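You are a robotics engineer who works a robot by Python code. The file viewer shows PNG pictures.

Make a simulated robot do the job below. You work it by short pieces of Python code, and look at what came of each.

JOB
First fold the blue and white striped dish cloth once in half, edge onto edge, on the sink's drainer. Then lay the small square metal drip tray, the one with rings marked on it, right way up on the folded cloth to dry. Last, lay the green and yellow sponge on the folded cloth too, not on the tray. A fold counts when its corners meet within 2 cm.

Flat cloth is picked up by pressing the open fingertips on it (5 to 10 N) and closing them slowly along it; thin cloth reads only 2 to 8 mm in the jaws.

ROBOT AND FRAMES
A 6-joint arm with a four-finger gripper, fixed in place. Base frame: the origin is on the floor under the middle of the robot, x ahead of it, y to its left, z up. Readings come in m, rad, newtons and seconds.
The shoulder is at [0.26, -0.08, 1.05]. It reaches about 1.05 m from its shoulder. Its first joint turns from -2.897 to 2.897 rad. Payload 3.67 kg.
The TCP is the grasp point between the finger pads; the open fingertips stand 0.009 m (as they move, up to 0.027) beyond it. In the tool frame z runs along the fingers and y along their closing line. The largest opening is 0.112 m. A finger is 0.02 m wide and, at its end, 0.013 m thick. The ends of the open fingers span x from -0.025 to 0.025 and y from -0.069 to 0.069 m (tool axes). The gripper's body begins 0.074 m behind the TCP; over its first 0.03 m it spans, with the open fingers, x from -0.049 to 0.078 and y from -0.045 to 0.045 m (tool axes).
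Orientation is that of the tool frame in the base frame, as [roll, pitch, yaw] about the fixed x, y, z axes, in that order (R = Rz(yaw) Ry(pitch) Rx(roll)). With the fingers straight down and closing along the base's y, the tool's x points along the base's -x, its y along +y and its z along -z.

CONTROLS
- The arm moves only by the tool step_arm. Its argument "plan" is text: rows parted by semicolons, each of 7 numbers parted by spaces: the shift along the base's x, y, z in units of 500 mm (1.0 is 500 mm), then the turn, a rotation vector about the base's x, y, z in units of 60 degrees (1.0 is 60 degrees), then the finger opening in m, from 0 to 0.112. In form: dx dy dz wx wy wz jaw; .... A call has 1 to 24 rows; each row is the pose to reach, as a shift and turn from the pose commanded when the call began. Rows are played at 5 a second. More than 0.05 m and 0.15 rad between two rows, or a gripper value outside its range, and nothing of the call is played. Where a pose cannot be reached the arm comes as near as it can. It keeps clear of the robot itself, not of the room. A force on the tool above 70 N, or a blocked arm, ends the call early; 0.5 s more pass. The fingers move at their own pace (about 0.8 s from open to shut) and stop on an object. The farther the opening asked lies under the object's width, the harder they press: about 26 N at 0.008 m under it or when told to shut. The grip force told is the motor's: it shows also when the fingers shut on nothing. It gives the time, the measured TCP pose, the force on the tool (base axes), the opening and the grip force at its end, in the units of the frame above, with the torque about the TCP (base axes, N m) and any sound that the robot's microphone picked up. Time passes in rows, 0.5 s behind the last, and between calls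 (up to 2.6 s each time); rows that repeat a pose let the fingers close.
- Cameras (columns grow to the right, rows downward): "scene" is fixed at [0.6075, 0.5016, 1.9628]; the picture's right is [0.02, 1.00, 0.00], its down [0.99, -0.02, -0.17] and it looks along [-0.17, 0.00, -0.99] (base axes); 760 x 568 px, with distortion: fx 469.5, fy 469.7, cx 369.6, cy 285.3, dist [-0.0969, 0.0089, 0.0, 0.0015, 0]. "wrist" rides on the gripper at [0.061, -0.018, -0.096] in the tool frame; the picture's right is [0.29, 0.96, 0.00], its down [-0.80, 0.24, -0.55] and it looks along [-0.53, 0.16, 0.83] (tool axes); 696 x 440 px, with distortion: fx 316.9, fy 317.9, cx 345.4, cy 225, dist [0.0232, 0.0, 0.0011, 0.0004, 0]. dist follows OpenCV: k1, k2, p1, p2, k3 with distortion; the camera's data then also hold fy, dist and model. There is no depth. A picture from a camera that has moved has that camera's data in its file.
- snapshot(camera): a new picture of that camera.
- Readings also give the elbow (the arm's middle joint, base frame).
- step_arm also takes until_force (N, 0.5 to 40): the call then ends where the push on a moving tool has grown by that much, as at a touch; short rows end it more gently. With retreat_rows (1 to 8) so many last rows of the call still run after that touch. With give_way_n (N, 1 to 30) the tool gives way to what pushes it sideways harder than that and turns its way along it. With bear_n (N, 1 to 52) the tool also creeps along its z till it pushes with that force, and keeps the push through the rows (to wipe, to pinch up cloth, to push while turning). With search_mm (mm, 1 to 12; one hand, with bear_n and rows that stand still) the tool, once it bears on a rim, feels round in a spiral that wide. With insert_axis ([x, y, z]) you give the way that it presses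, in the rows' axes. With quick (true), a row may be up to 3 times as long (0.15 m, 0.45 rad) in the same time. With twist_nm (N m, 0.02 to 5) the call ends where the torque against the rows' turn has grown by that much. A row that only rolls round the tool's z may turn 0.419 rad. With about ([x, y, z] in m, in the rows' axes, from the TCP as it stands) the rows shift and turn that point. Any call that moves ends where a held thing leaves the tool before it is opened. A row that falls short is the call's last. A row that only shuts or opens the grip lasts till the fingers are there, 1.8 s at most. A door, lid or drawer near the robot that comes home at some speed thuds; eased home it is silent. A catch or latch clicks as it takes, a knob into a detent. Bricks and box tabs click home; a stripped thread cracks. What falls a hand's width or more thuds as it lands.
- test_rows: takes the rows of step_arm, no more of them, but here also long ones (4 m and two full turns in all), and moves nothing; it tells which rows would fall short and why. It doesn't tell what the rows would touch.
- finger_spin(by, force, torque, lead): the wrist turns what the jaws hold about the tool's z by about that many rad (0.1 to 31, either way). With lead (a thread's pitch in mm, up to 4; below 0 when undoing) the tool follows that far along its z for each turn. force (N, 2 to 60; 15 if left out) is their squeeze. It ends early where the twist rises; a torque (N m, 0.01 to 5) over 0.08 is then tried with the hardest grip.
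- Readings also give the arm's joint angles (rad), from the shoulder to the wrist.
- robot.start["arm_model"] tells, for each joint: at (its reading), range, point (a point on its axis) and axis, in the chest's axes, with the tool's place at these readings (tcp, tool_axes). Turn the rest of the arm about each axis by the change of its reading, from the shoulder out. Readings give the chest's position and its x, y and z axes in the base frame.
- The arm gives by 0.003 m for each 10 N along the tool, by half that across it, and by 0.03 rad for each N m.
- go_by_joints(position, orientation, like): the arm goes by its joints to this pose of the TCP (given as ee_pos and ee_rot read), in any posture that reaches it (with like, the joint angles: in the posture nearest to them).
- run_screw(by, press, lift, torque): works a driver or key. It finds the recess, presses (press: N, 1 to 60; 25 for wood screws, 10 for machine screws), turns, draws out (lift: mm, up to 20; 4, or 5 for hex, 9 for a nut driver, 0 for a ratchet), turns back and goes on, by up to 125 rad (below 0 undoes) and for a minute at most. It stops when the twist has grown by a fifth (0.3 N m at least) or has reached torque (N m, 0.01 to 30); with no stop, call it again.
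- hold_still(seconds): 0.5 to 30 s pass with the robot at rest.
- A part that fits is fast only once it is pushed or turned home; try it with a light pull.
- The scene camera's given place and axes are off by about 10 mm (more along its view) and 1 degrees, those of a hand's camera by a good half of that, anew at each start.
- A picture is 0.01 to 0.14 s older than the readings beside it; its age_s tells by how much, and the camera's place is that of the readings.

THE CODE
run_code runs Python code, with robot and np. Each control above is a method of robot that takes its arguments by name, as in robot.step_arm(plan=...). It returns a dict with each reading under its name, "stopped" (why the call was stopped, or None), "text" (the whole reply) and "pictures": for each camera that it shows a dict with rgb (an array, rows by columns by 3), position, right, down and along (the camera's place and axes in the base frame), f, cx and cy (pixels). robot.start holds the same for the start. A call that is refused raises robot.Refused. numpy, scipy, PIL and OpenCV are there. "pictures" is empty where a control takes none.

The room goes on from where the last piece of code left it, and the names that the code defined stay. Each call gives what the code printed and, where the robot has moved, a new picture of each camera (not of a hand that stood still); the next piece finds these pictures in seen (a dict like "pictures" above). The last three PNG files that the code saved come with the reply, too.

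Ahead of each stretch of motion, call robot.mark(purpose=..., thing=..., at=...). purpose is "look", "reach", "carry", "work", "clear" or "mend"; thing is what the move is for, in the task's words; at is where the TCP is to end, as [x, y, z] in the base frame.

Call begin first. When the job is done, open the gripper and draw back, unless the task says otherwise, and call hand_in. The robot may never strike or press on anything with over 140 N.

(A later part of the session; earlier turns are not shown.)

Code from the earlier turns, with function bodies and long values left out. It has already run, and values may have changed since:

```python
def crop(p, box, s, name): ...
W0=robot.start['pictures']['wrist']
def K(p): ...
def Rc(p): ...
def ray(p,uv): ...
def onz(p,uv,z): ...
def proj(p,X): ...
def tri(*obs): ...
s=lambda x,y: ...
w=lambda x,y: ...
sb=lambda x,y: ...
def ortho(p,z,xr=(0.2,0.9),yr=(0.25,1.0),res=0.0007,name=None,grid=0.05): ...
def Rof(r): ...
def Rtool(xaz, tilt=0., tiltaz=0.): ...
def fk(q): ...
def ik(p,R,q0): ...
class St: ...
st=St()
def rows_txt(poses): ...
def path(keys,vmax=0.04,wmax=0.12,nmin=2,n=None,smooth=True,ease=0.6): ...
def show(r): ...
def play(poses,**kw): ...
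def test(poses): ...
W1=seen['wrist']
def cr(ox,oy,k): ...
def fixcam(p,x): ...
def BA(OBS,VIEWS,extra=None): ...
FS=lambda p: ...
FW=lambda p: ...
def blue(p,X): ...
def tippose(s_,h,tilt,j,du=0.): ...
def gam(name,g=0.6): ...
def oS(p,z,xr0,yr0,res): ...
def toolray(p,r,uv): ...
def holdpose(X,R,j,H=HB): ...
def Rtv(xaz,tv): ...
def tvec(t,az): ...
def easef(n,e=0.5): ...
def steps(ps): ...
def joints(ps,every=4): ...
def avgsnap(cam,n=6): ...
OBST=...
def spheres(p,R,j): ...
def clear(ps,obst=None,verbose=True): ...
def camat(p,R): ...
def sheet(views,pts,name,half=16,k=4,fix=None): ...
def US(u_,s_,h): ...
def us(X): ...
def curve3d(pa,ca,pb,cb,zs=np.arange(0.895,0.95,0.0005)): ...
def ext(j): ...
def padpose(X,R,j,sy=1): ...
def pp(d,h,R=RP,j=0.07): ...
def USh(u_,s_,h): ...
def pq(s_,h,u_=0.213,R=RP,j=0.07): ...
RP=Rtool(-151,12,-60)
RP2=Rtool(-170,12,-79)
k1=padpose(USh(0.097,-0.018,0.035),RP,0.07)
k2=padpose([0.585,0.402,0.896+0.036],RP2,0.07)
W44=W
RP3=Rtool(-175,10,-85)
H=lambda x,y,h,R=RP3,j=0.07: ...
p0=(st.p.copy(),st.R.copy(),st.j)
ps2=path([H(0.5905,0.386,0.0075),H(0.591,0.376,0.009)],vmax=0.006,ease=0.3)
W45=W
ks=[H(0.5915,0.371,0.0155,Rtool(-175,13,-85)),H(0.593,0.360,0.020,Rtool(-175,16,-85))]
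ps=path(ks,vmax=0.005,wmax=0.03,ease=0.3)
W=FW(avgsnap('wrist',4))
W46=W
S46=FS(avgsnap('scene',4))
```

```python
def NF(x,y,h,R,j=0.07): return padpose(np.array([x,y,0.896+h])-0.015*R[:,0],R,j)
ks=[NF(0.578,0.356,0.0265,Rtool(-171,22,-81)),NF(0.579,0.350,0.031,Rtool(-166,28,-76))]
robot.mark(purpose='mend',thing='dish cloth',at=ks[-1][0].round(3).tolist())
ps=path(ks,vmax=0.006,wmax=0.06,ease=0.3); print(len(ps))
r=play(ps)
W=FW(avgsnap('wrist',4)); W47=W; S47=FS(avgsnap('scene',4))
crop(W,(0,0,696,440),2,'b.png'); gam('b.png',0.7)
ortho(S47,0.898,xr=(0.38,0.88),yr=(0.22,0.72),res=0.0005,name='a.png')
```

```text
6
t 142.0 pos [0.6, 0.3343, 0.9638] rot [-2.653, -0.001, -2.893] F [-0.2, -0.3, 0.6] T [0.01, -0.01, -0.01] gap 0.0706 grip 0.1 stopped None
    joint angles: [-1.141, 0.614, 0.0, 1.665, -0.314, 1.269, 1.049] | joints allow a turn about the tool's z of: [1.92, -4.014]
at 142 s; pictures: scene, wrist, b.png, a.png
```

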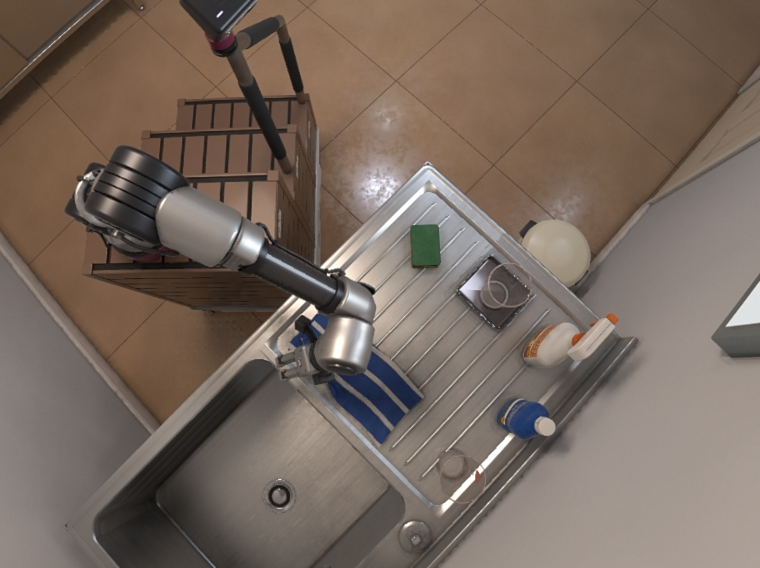

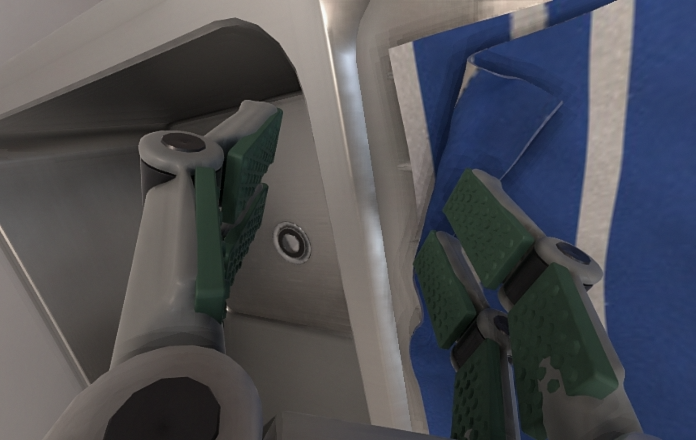

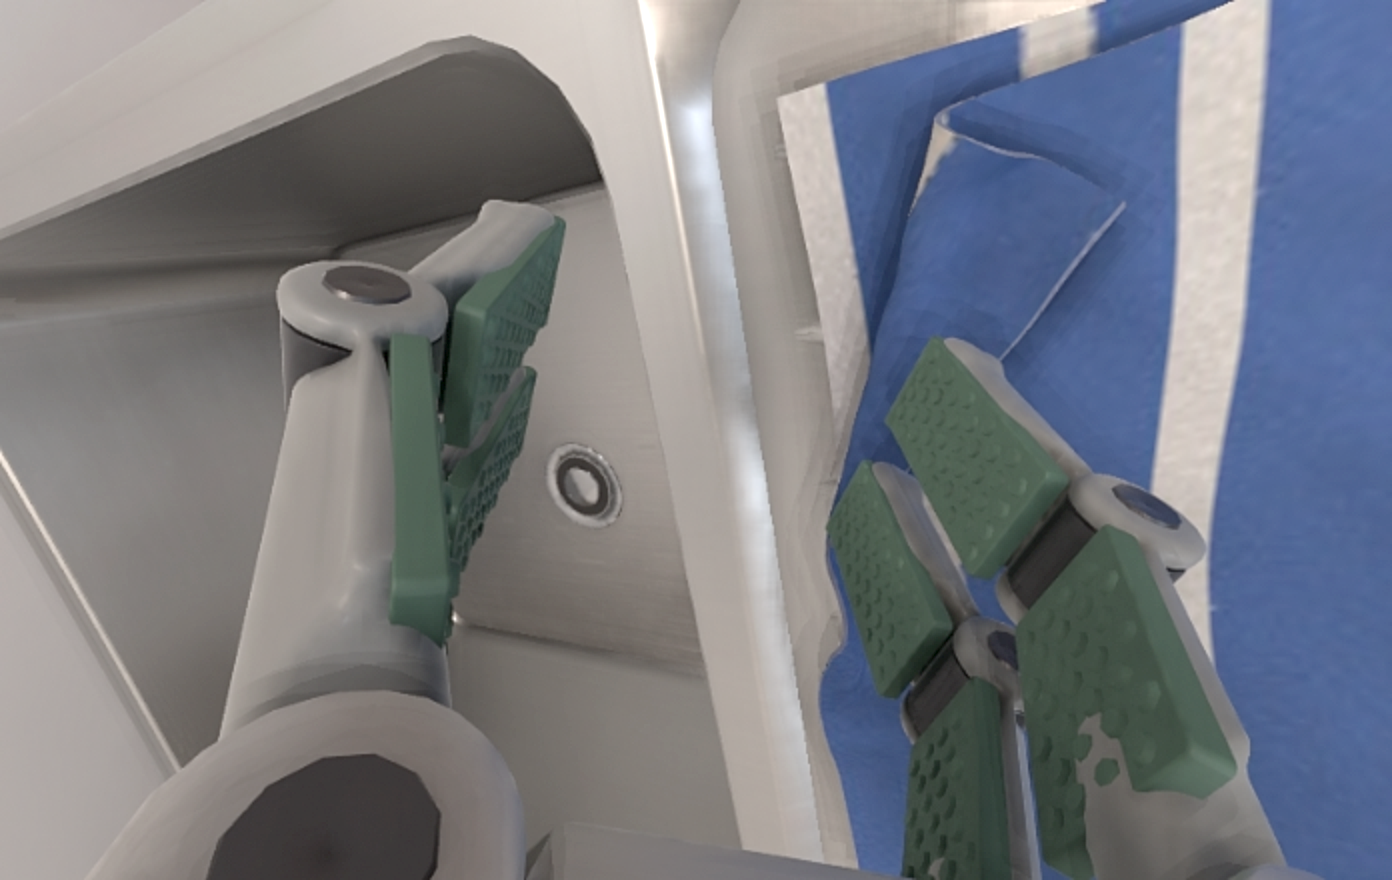

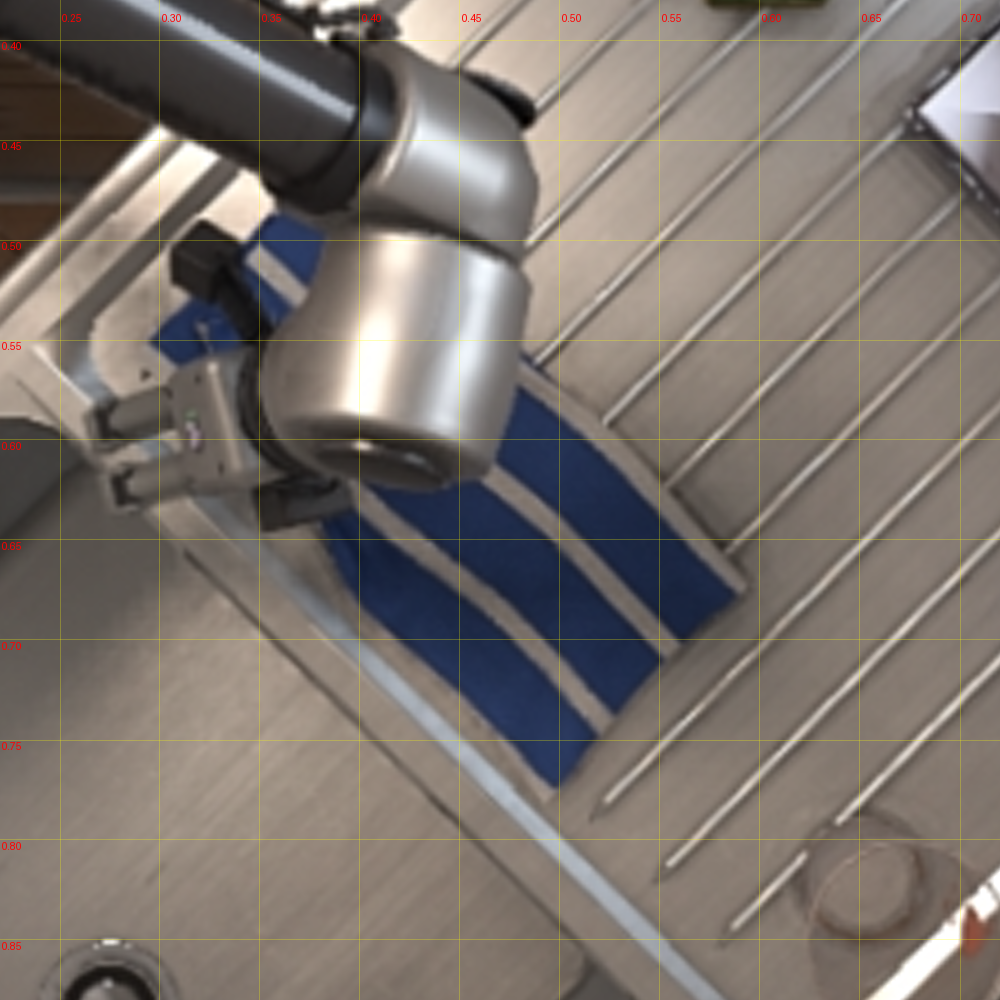

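```python
ortho(W47,0.901,xr=(0.48,0.70),yr=(0.25,0.47),res=0.00022,name='c.png',grid=0.02); gam('c.png',0.7)
print(W47['position'], W46['position'],W45['position'],W44['position'])
for nm,uv in dict(A=(1126,203),kink=(1030,157),loop=(938,118),D=(779,96),e=(1000,360)).items():
    print(nm,[onz(W47,np.array(uv)/2,z).round(4) for z in (0.896,0.902,0.91)])
print(tri((W46,(654/2,113/2)),(W47,(779/2,96/2))))
print(tri((W46,(704/2,86/2)),(W47,(827/2,83/2))))
print(tri((W46,(904/2,42/2)),(W47,(1024/2,77/2))))
```

```text
[0.5373 0.3426 1.0552] [0.5372 0.3319 1.0396] [0.5369 0.3338 1.0269] [0.5343 0.3589 1.0555]
A [array([0.5353, 0.3591, 0.896 ]), array([0.5354, 0.3585, 0.902 ]), array([0.5355, 0.3577, 0.91  ])]
kink [array([0.5386, 0.3391, 0.896 ]), array([0.5386, 0.3393, 0.902 ]), array([0.5385, 0.3394, 0.91  ])]
loop [array([0.5428, 0.3192, 0.896 ]), array([0.5426, 0.3201, 0.902 ]), array([0.5423, 0.3212, 0.91  ])]
D [array([0.558 , 0.2864, 0.896 ]), array([0.5573, 0.2885, 0.902 ]), array([0.5562, 0.2913, 0.91  ])]
e [array([0.5723, 0.3645, 0.896 ]), array([0.571 , 0.3637, 0.902 ]), array([0.5692, 0.3626, 0.91  ])]
(array([0.553 , 0.2991, 0.9316]), [0.0003816199127201813, 0.0003816199127202183])
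(array([0.5468, 0.3049, 0.9303]), [0.0005517002837093905, 0.0005517002837093222])
(array([0.5293, 0.3288, 0.906 ]), [0.00027058912794748264, 0.00027058912794760044])
at 142 s; pictures: c.png
```

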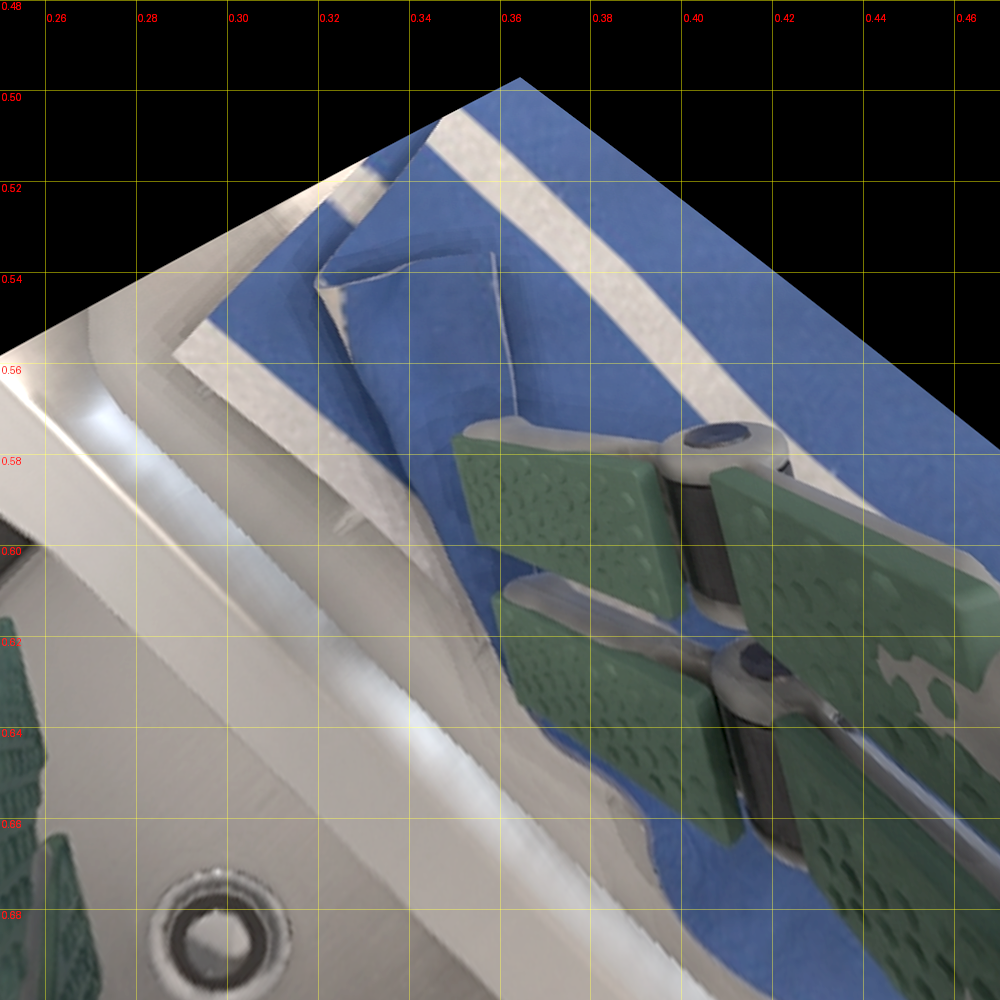

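```python
RP4=Rtool(-172,11,-82)
k=NF(0.600,0.380,0.028,RP4)
robot.mark(purpose='mend',thing='dish cloth',at=k[0].round(3).tolist())
ps=path([k],vmax=0.012,wmax=0.1); print(len(ps),steps(ps))
r=play(ps)
W=FW(avgsnap('wrist',4)); W48=W; S48=FS(avgsnap('scene',4))
crop(W,(0,0,696,440),2,'b.png'); gam('b.png',0.7)
ortho(W,0.903,xr=(0.50,0.72),yr=(0.25,0.47),res=0.00022,name='c.png',grid=0.02); gam('c.png',0.7)
print(W['position'])
```

```text
5 (np.float64(0.0076004539673292975), 0.08101922486114181)
t 143.4 pos [0.6209, 0.3514, 0.9531] rot [-2.945, 0.001, -3.0] F [-0.8, -0.8, 0.4] T [0.02, -0.02, 0.01] gap 0.0706 grip 0.0 stopped None
    joint angles: [-1.051, 0.574, 0.0, 1.674, -0.14, 1.052, 0.986] | joints allow a turn about the tool's z of: [1.92, -3.84]
[0.5622 0.3404 1.0463]
at 143 s; pictures: scene, wrist, b.png, c.png
```

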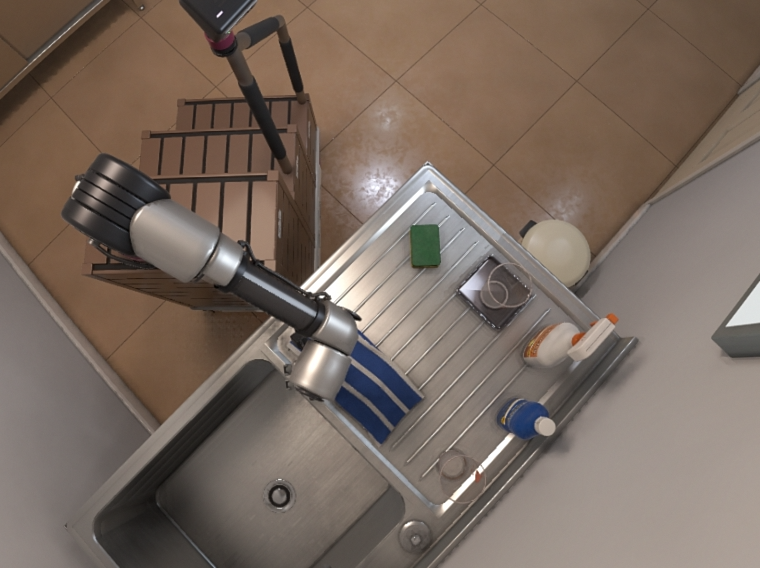

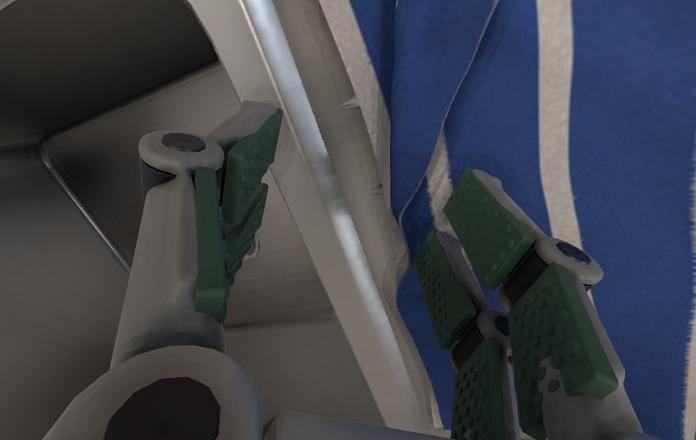

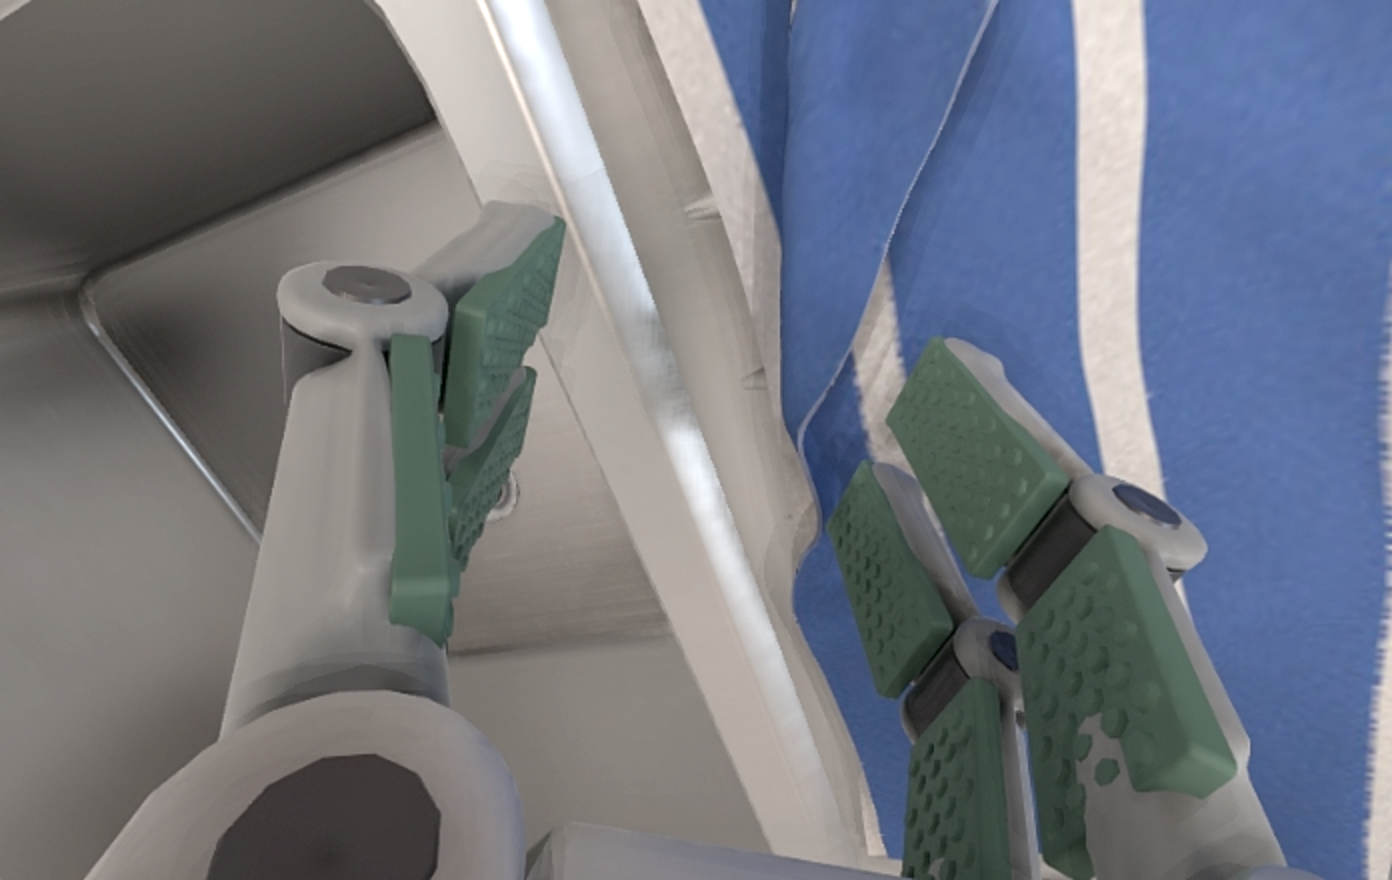

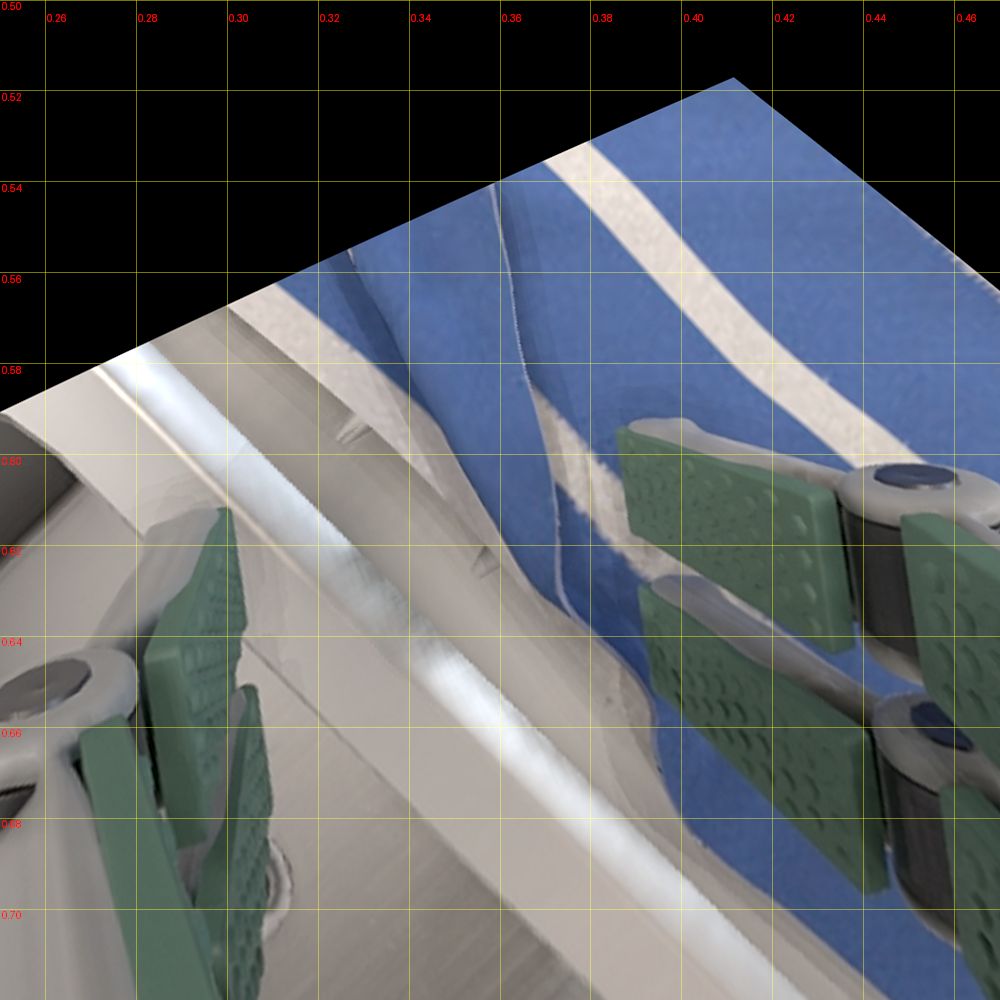

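```python
RP5=Rtool(160,11,-110)
d5=np.array([0.342,-0.94]); N0=np.array([0.568,0.392])
Q=lambda t,h: NF(*(N0+d5*t),h,RP5)
robot.mark(purpose='mend',thing='dish cloth',at=Q(0.032,0.008)[0].round(3).tolist())
ps=path([Q(-0.001,0.02),Q(0,0.0078)],vmax=0.012,wmax=0.11)
p0=(st.p.copy(),st.R.copy(),st.j)
st.p,st.R,st.j=ps[-1]
ps2=path([Q(0.032,0.0085)],vmax=0.007,ease=0.3)
st.p,st.R,st.j=p0
print(len(ps),len(ps2),steps(ps+ps2))
r=play(ps+ps2)
W=FW(avgsnap('wrist',4)); W49=W; S49=FS(avgsnap('scene',4))
crop(W,(0,0,696,440),2,'b.png'); gam('b.png',0.7)
ortho(W,0.903,xr=(0.50,0.72),yr=(0.25,0.47),res=0.00022,name='c.png',grid=0.02); gam('c.png',0.7)
print(W['position'])
```

```text
8 6 (np.float64(0.01162034125175786), 0.1176703818301567)
t 146.6 pos [0.5841, 0.3272, 0.9344] rot [-2.948, 0.001, 2.795] F [-0.5, 0.6, -0.4] T [0.01, 0.0, 0.01] gap 0.0706 grip 0.1 stopped None
    joint angles: [-1.051, 0.543, 0.0, 1.778, -0.044, 1.009, 1.424] | joints allow a turn about the tool's z of: [1.571, -4.363]
[0.5286 0.3439 1.0257]
at 147 s; pictures: scene, wrist, b.png, c.png
```

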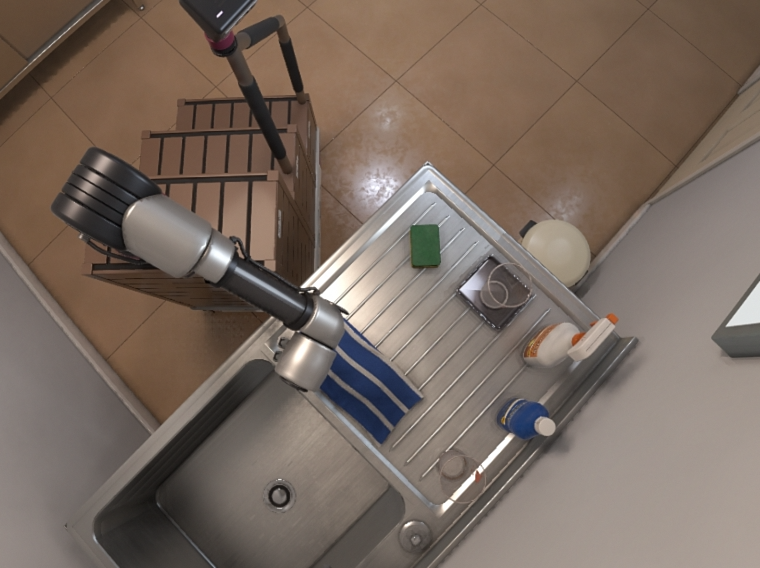

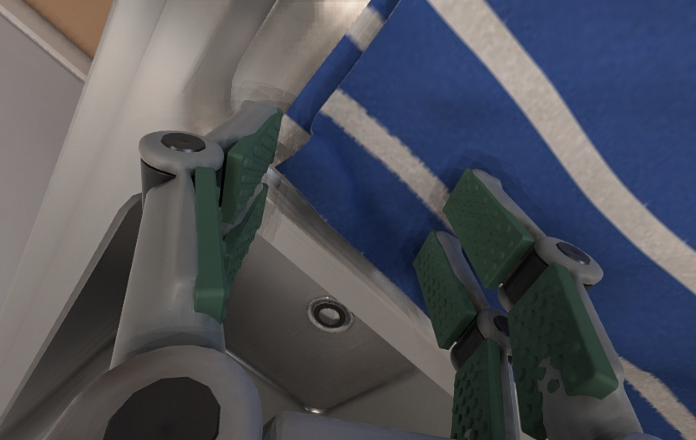

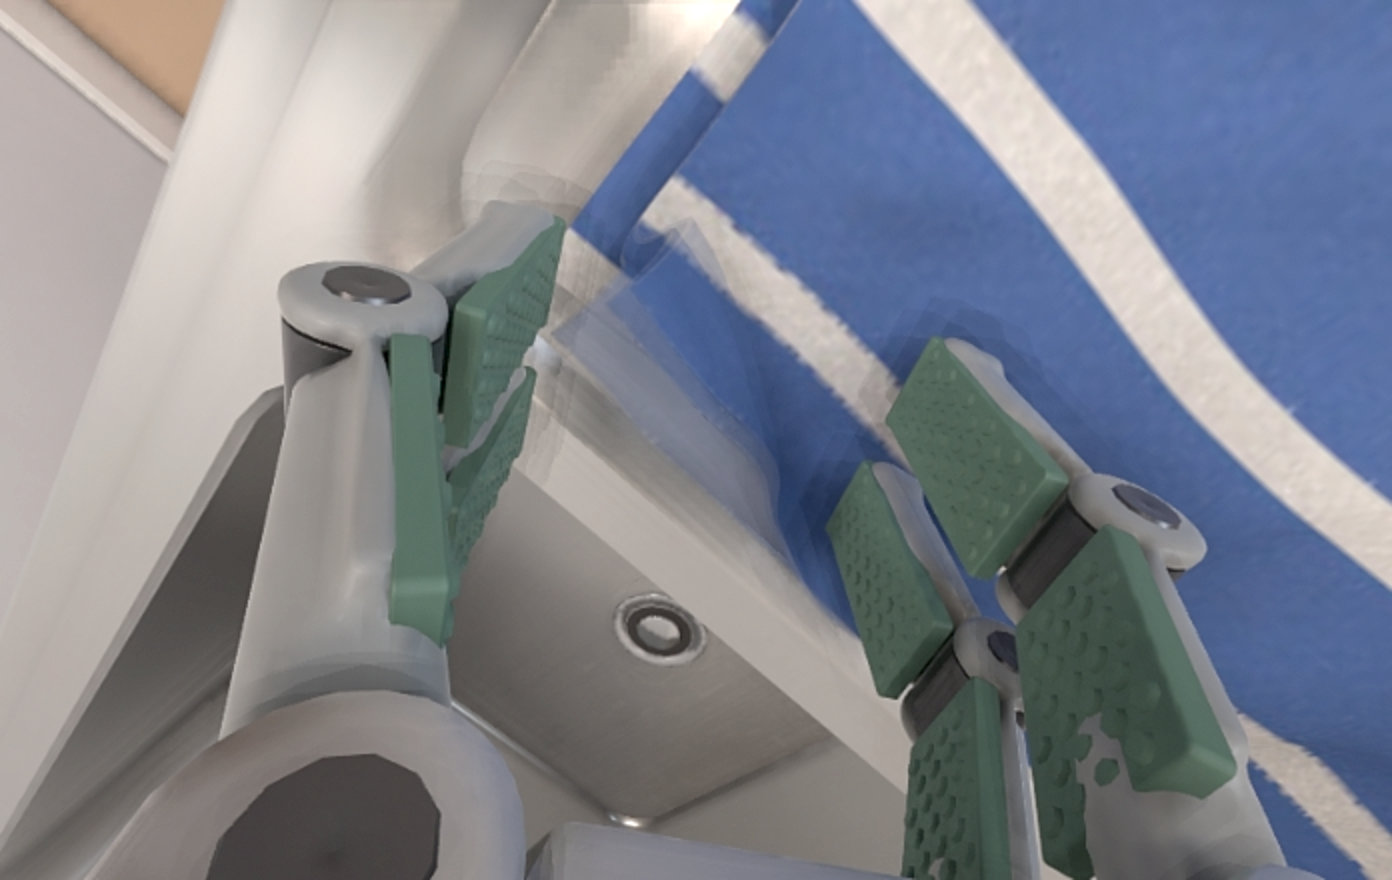

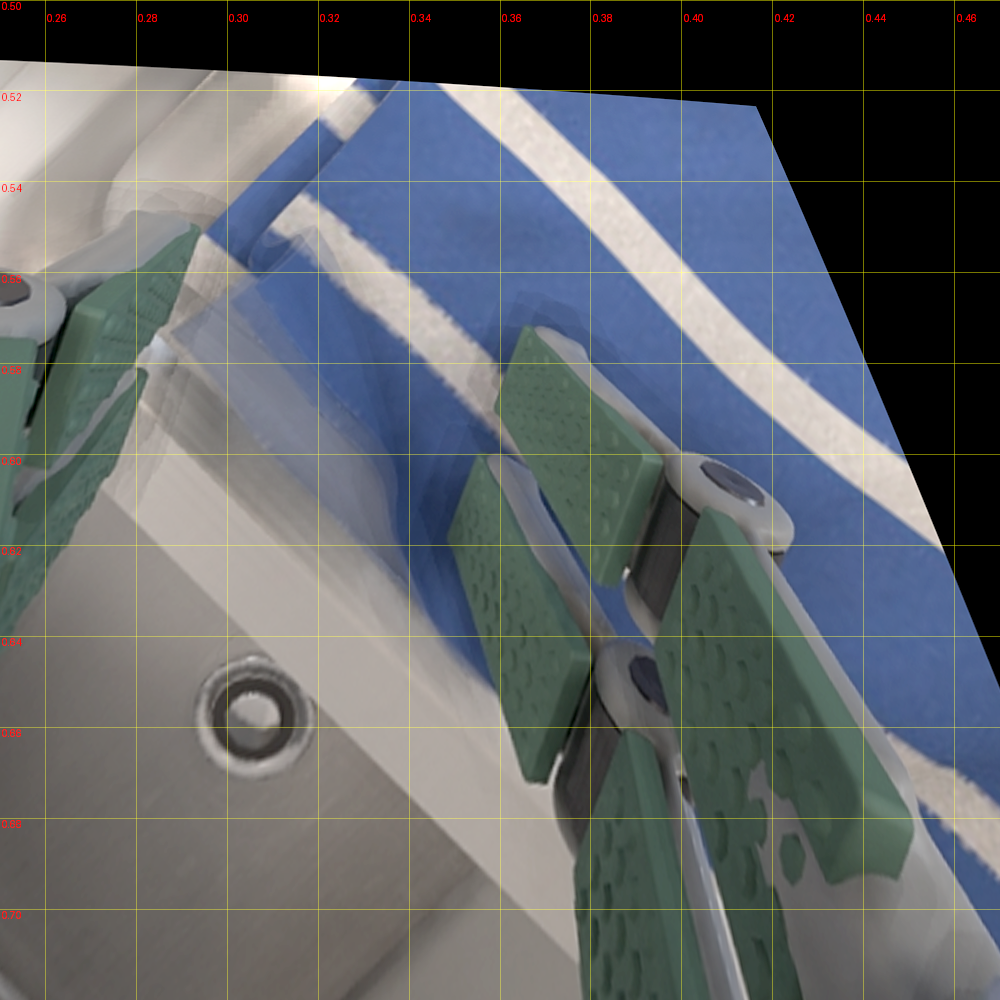

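```python
W=FW(avgsnap('wrist',4)); W50=W
k=(st.p+np.array([-0.003,0.003,0.035]),st.R,st.j)
robot.mark(purpose='clear',thing='dish cloth',at=k[0].round(3).tolist())
r=play(path([k],vmax=0.015))
W=FW(avgsnap('wrist',4)); W51=W; S51=FS(avgsnap('scene',6))
crop(W,(0,0,696,440),2,'b.png'); gam('b.png',0.7)
ortho(W,0.899,xr=(0.48,0.72),yr=(0.24,0.48),res=0.00024,name='c.png',grid=0.02); gam('c.png',0.7)
ortho(S51,0.898,xr=(0.38,0.88),yr=(0.22,0.72),res=0.0005,name='a.png')
print(W['position'])
```

```text
t 148.6 pos [0.5803, 0.3313, 0.9697] rot [-2.949, 0.003, 2.795] F [-0.6, 0.5, 0.6] T [0.02, 0.02, -0.02] gap 0.0706 grip 0.0 stopped None
    joint angles: [-1.058, 0.496, 0.0, 1.745, -0.04, 1.089, 1.428] | joints allow a turn about the tool's z of: [1.571, -4.363]
[0.526  0.3465 1.0625]
at 149 s; pictures: scene, wrist, b.png, c.png, a.png
```

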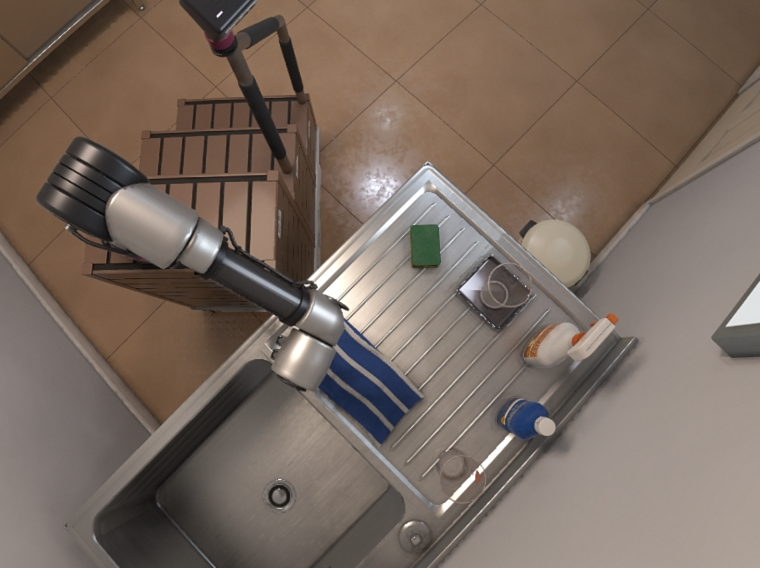

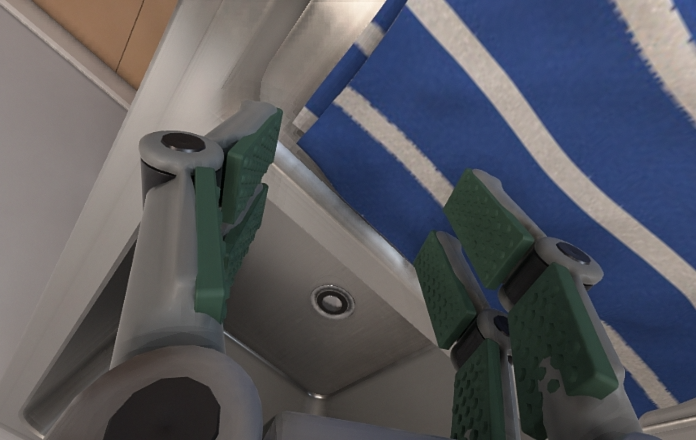

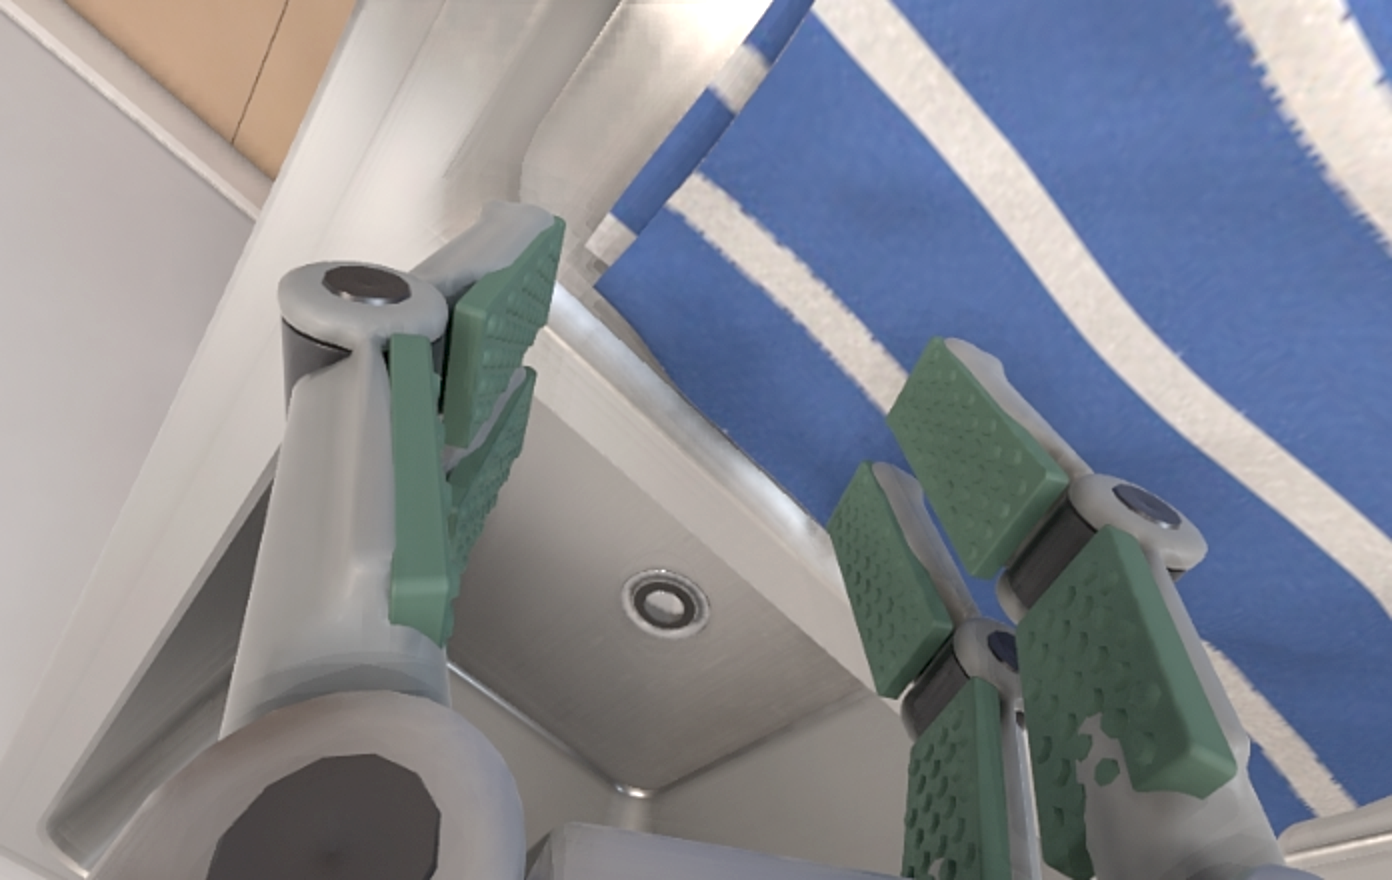

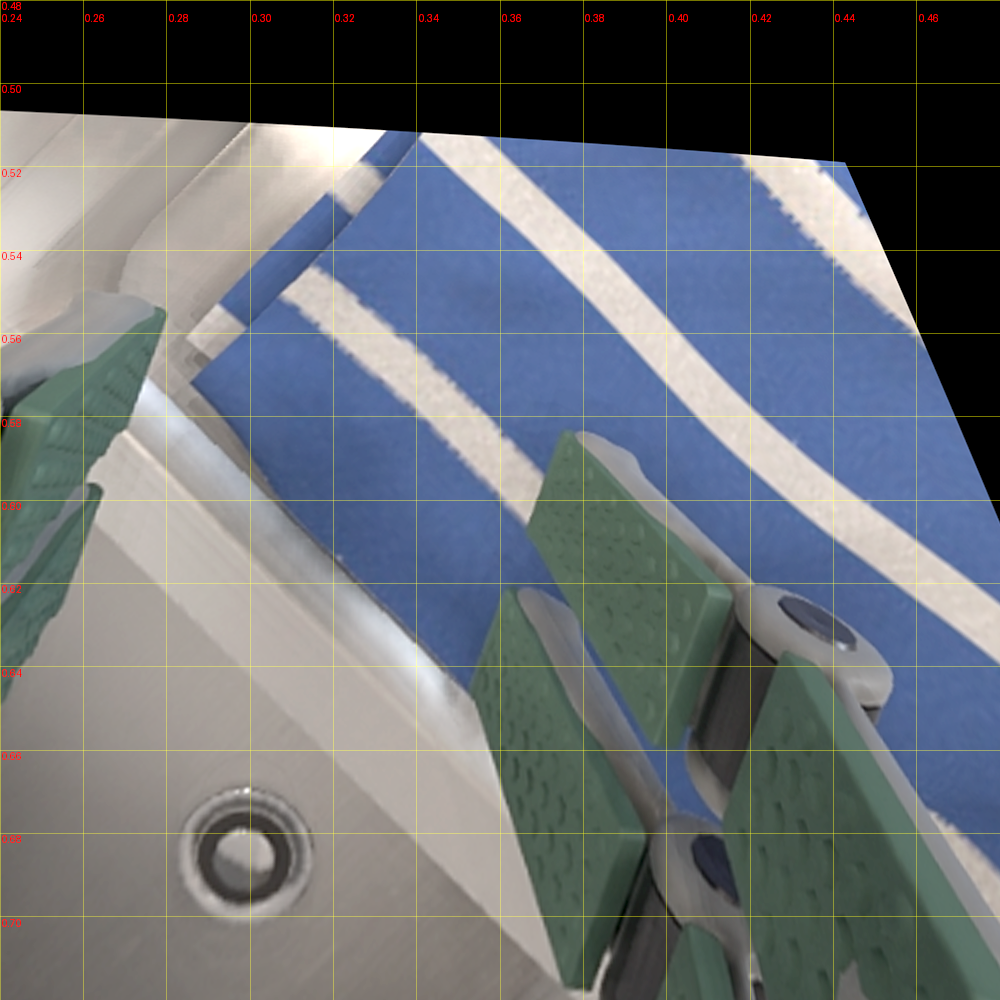

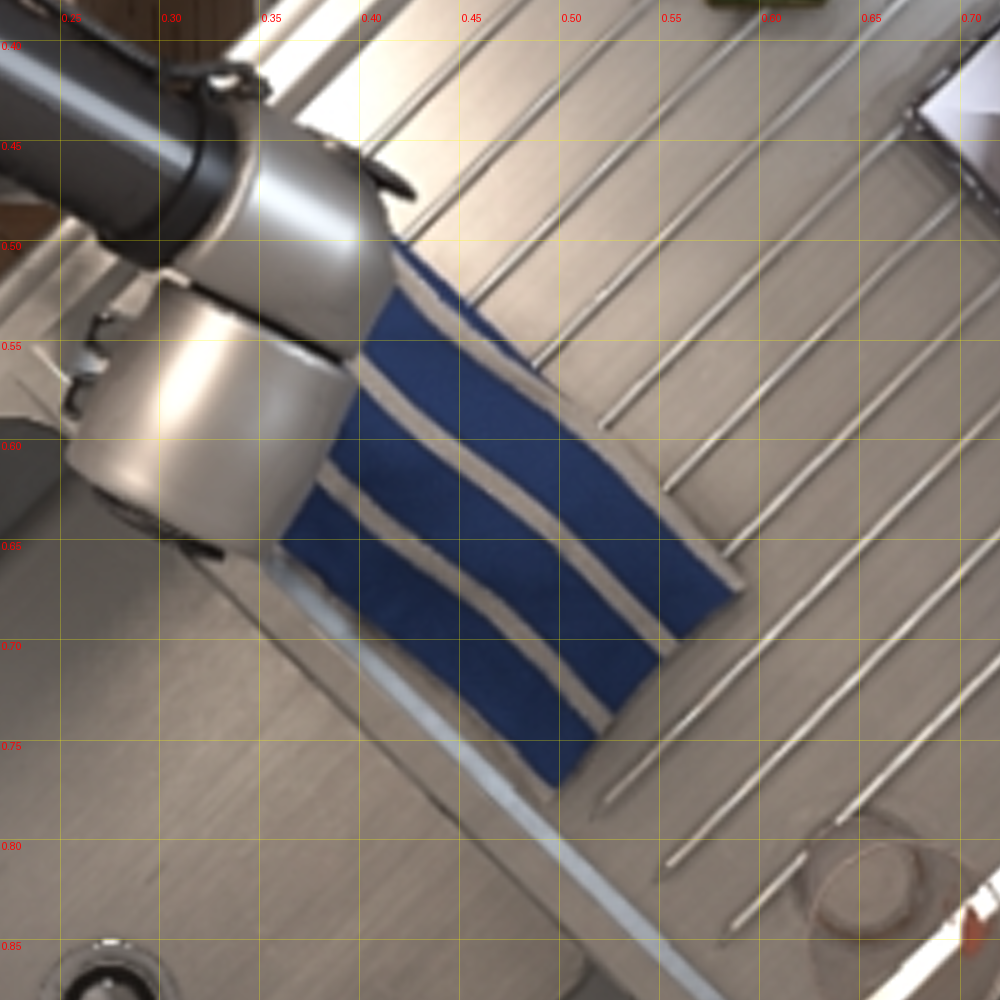

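```python
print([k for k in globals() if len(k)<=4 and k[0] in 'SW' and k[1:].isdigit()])
Sx=FS(avgsnap('scene',16)); S52=Sx
crop(Sx,(400,210,560,350),7,'a.png')
for nm,w in (('W0',W0),('W1',W1)):
    print(nm,w['position'],proj(w,[0.445,0.757,0.90]),proj(w,[0.445,0.757,1.04]))
crop(W0,(0,0,696,440),2,'b.png'); crop(W1,(0,0,696,440),2,'c.png')
print(OBST)
```

```text
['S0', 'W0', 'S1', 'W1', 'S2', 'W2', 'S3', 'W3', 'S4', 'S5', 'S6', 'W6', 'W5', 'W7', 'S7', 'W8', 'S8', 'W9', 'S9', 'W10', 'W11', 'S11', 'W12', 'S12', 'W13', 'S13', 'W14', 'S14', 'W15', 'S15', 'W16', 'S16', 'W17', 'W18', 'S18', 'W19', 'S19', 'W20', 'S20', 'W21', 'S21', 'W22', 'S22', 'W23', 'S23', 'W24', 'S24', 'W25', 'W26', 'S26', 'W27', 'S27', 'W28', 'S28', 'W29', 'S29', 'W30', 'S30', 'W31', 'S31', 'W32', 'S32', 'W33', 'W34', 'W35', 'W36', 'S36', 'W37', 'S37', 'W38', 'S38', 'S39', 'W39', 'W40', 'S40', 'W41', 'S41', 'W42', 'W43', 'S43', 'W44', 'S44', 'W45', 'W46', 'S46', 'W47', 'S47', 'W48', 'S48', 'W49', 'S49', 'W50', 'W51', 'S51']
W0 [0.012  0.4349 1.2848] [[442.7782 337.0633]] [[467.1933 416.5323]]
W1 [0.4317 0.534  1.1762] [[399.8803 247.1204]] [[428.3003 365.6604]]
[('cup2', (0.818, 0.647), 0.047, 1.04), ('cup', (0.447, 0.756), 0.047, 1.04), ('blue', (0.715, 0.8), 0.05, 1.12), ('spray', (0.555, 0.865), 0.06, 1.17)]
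at 149 s; pictures: a.png, b.png, c.png
```

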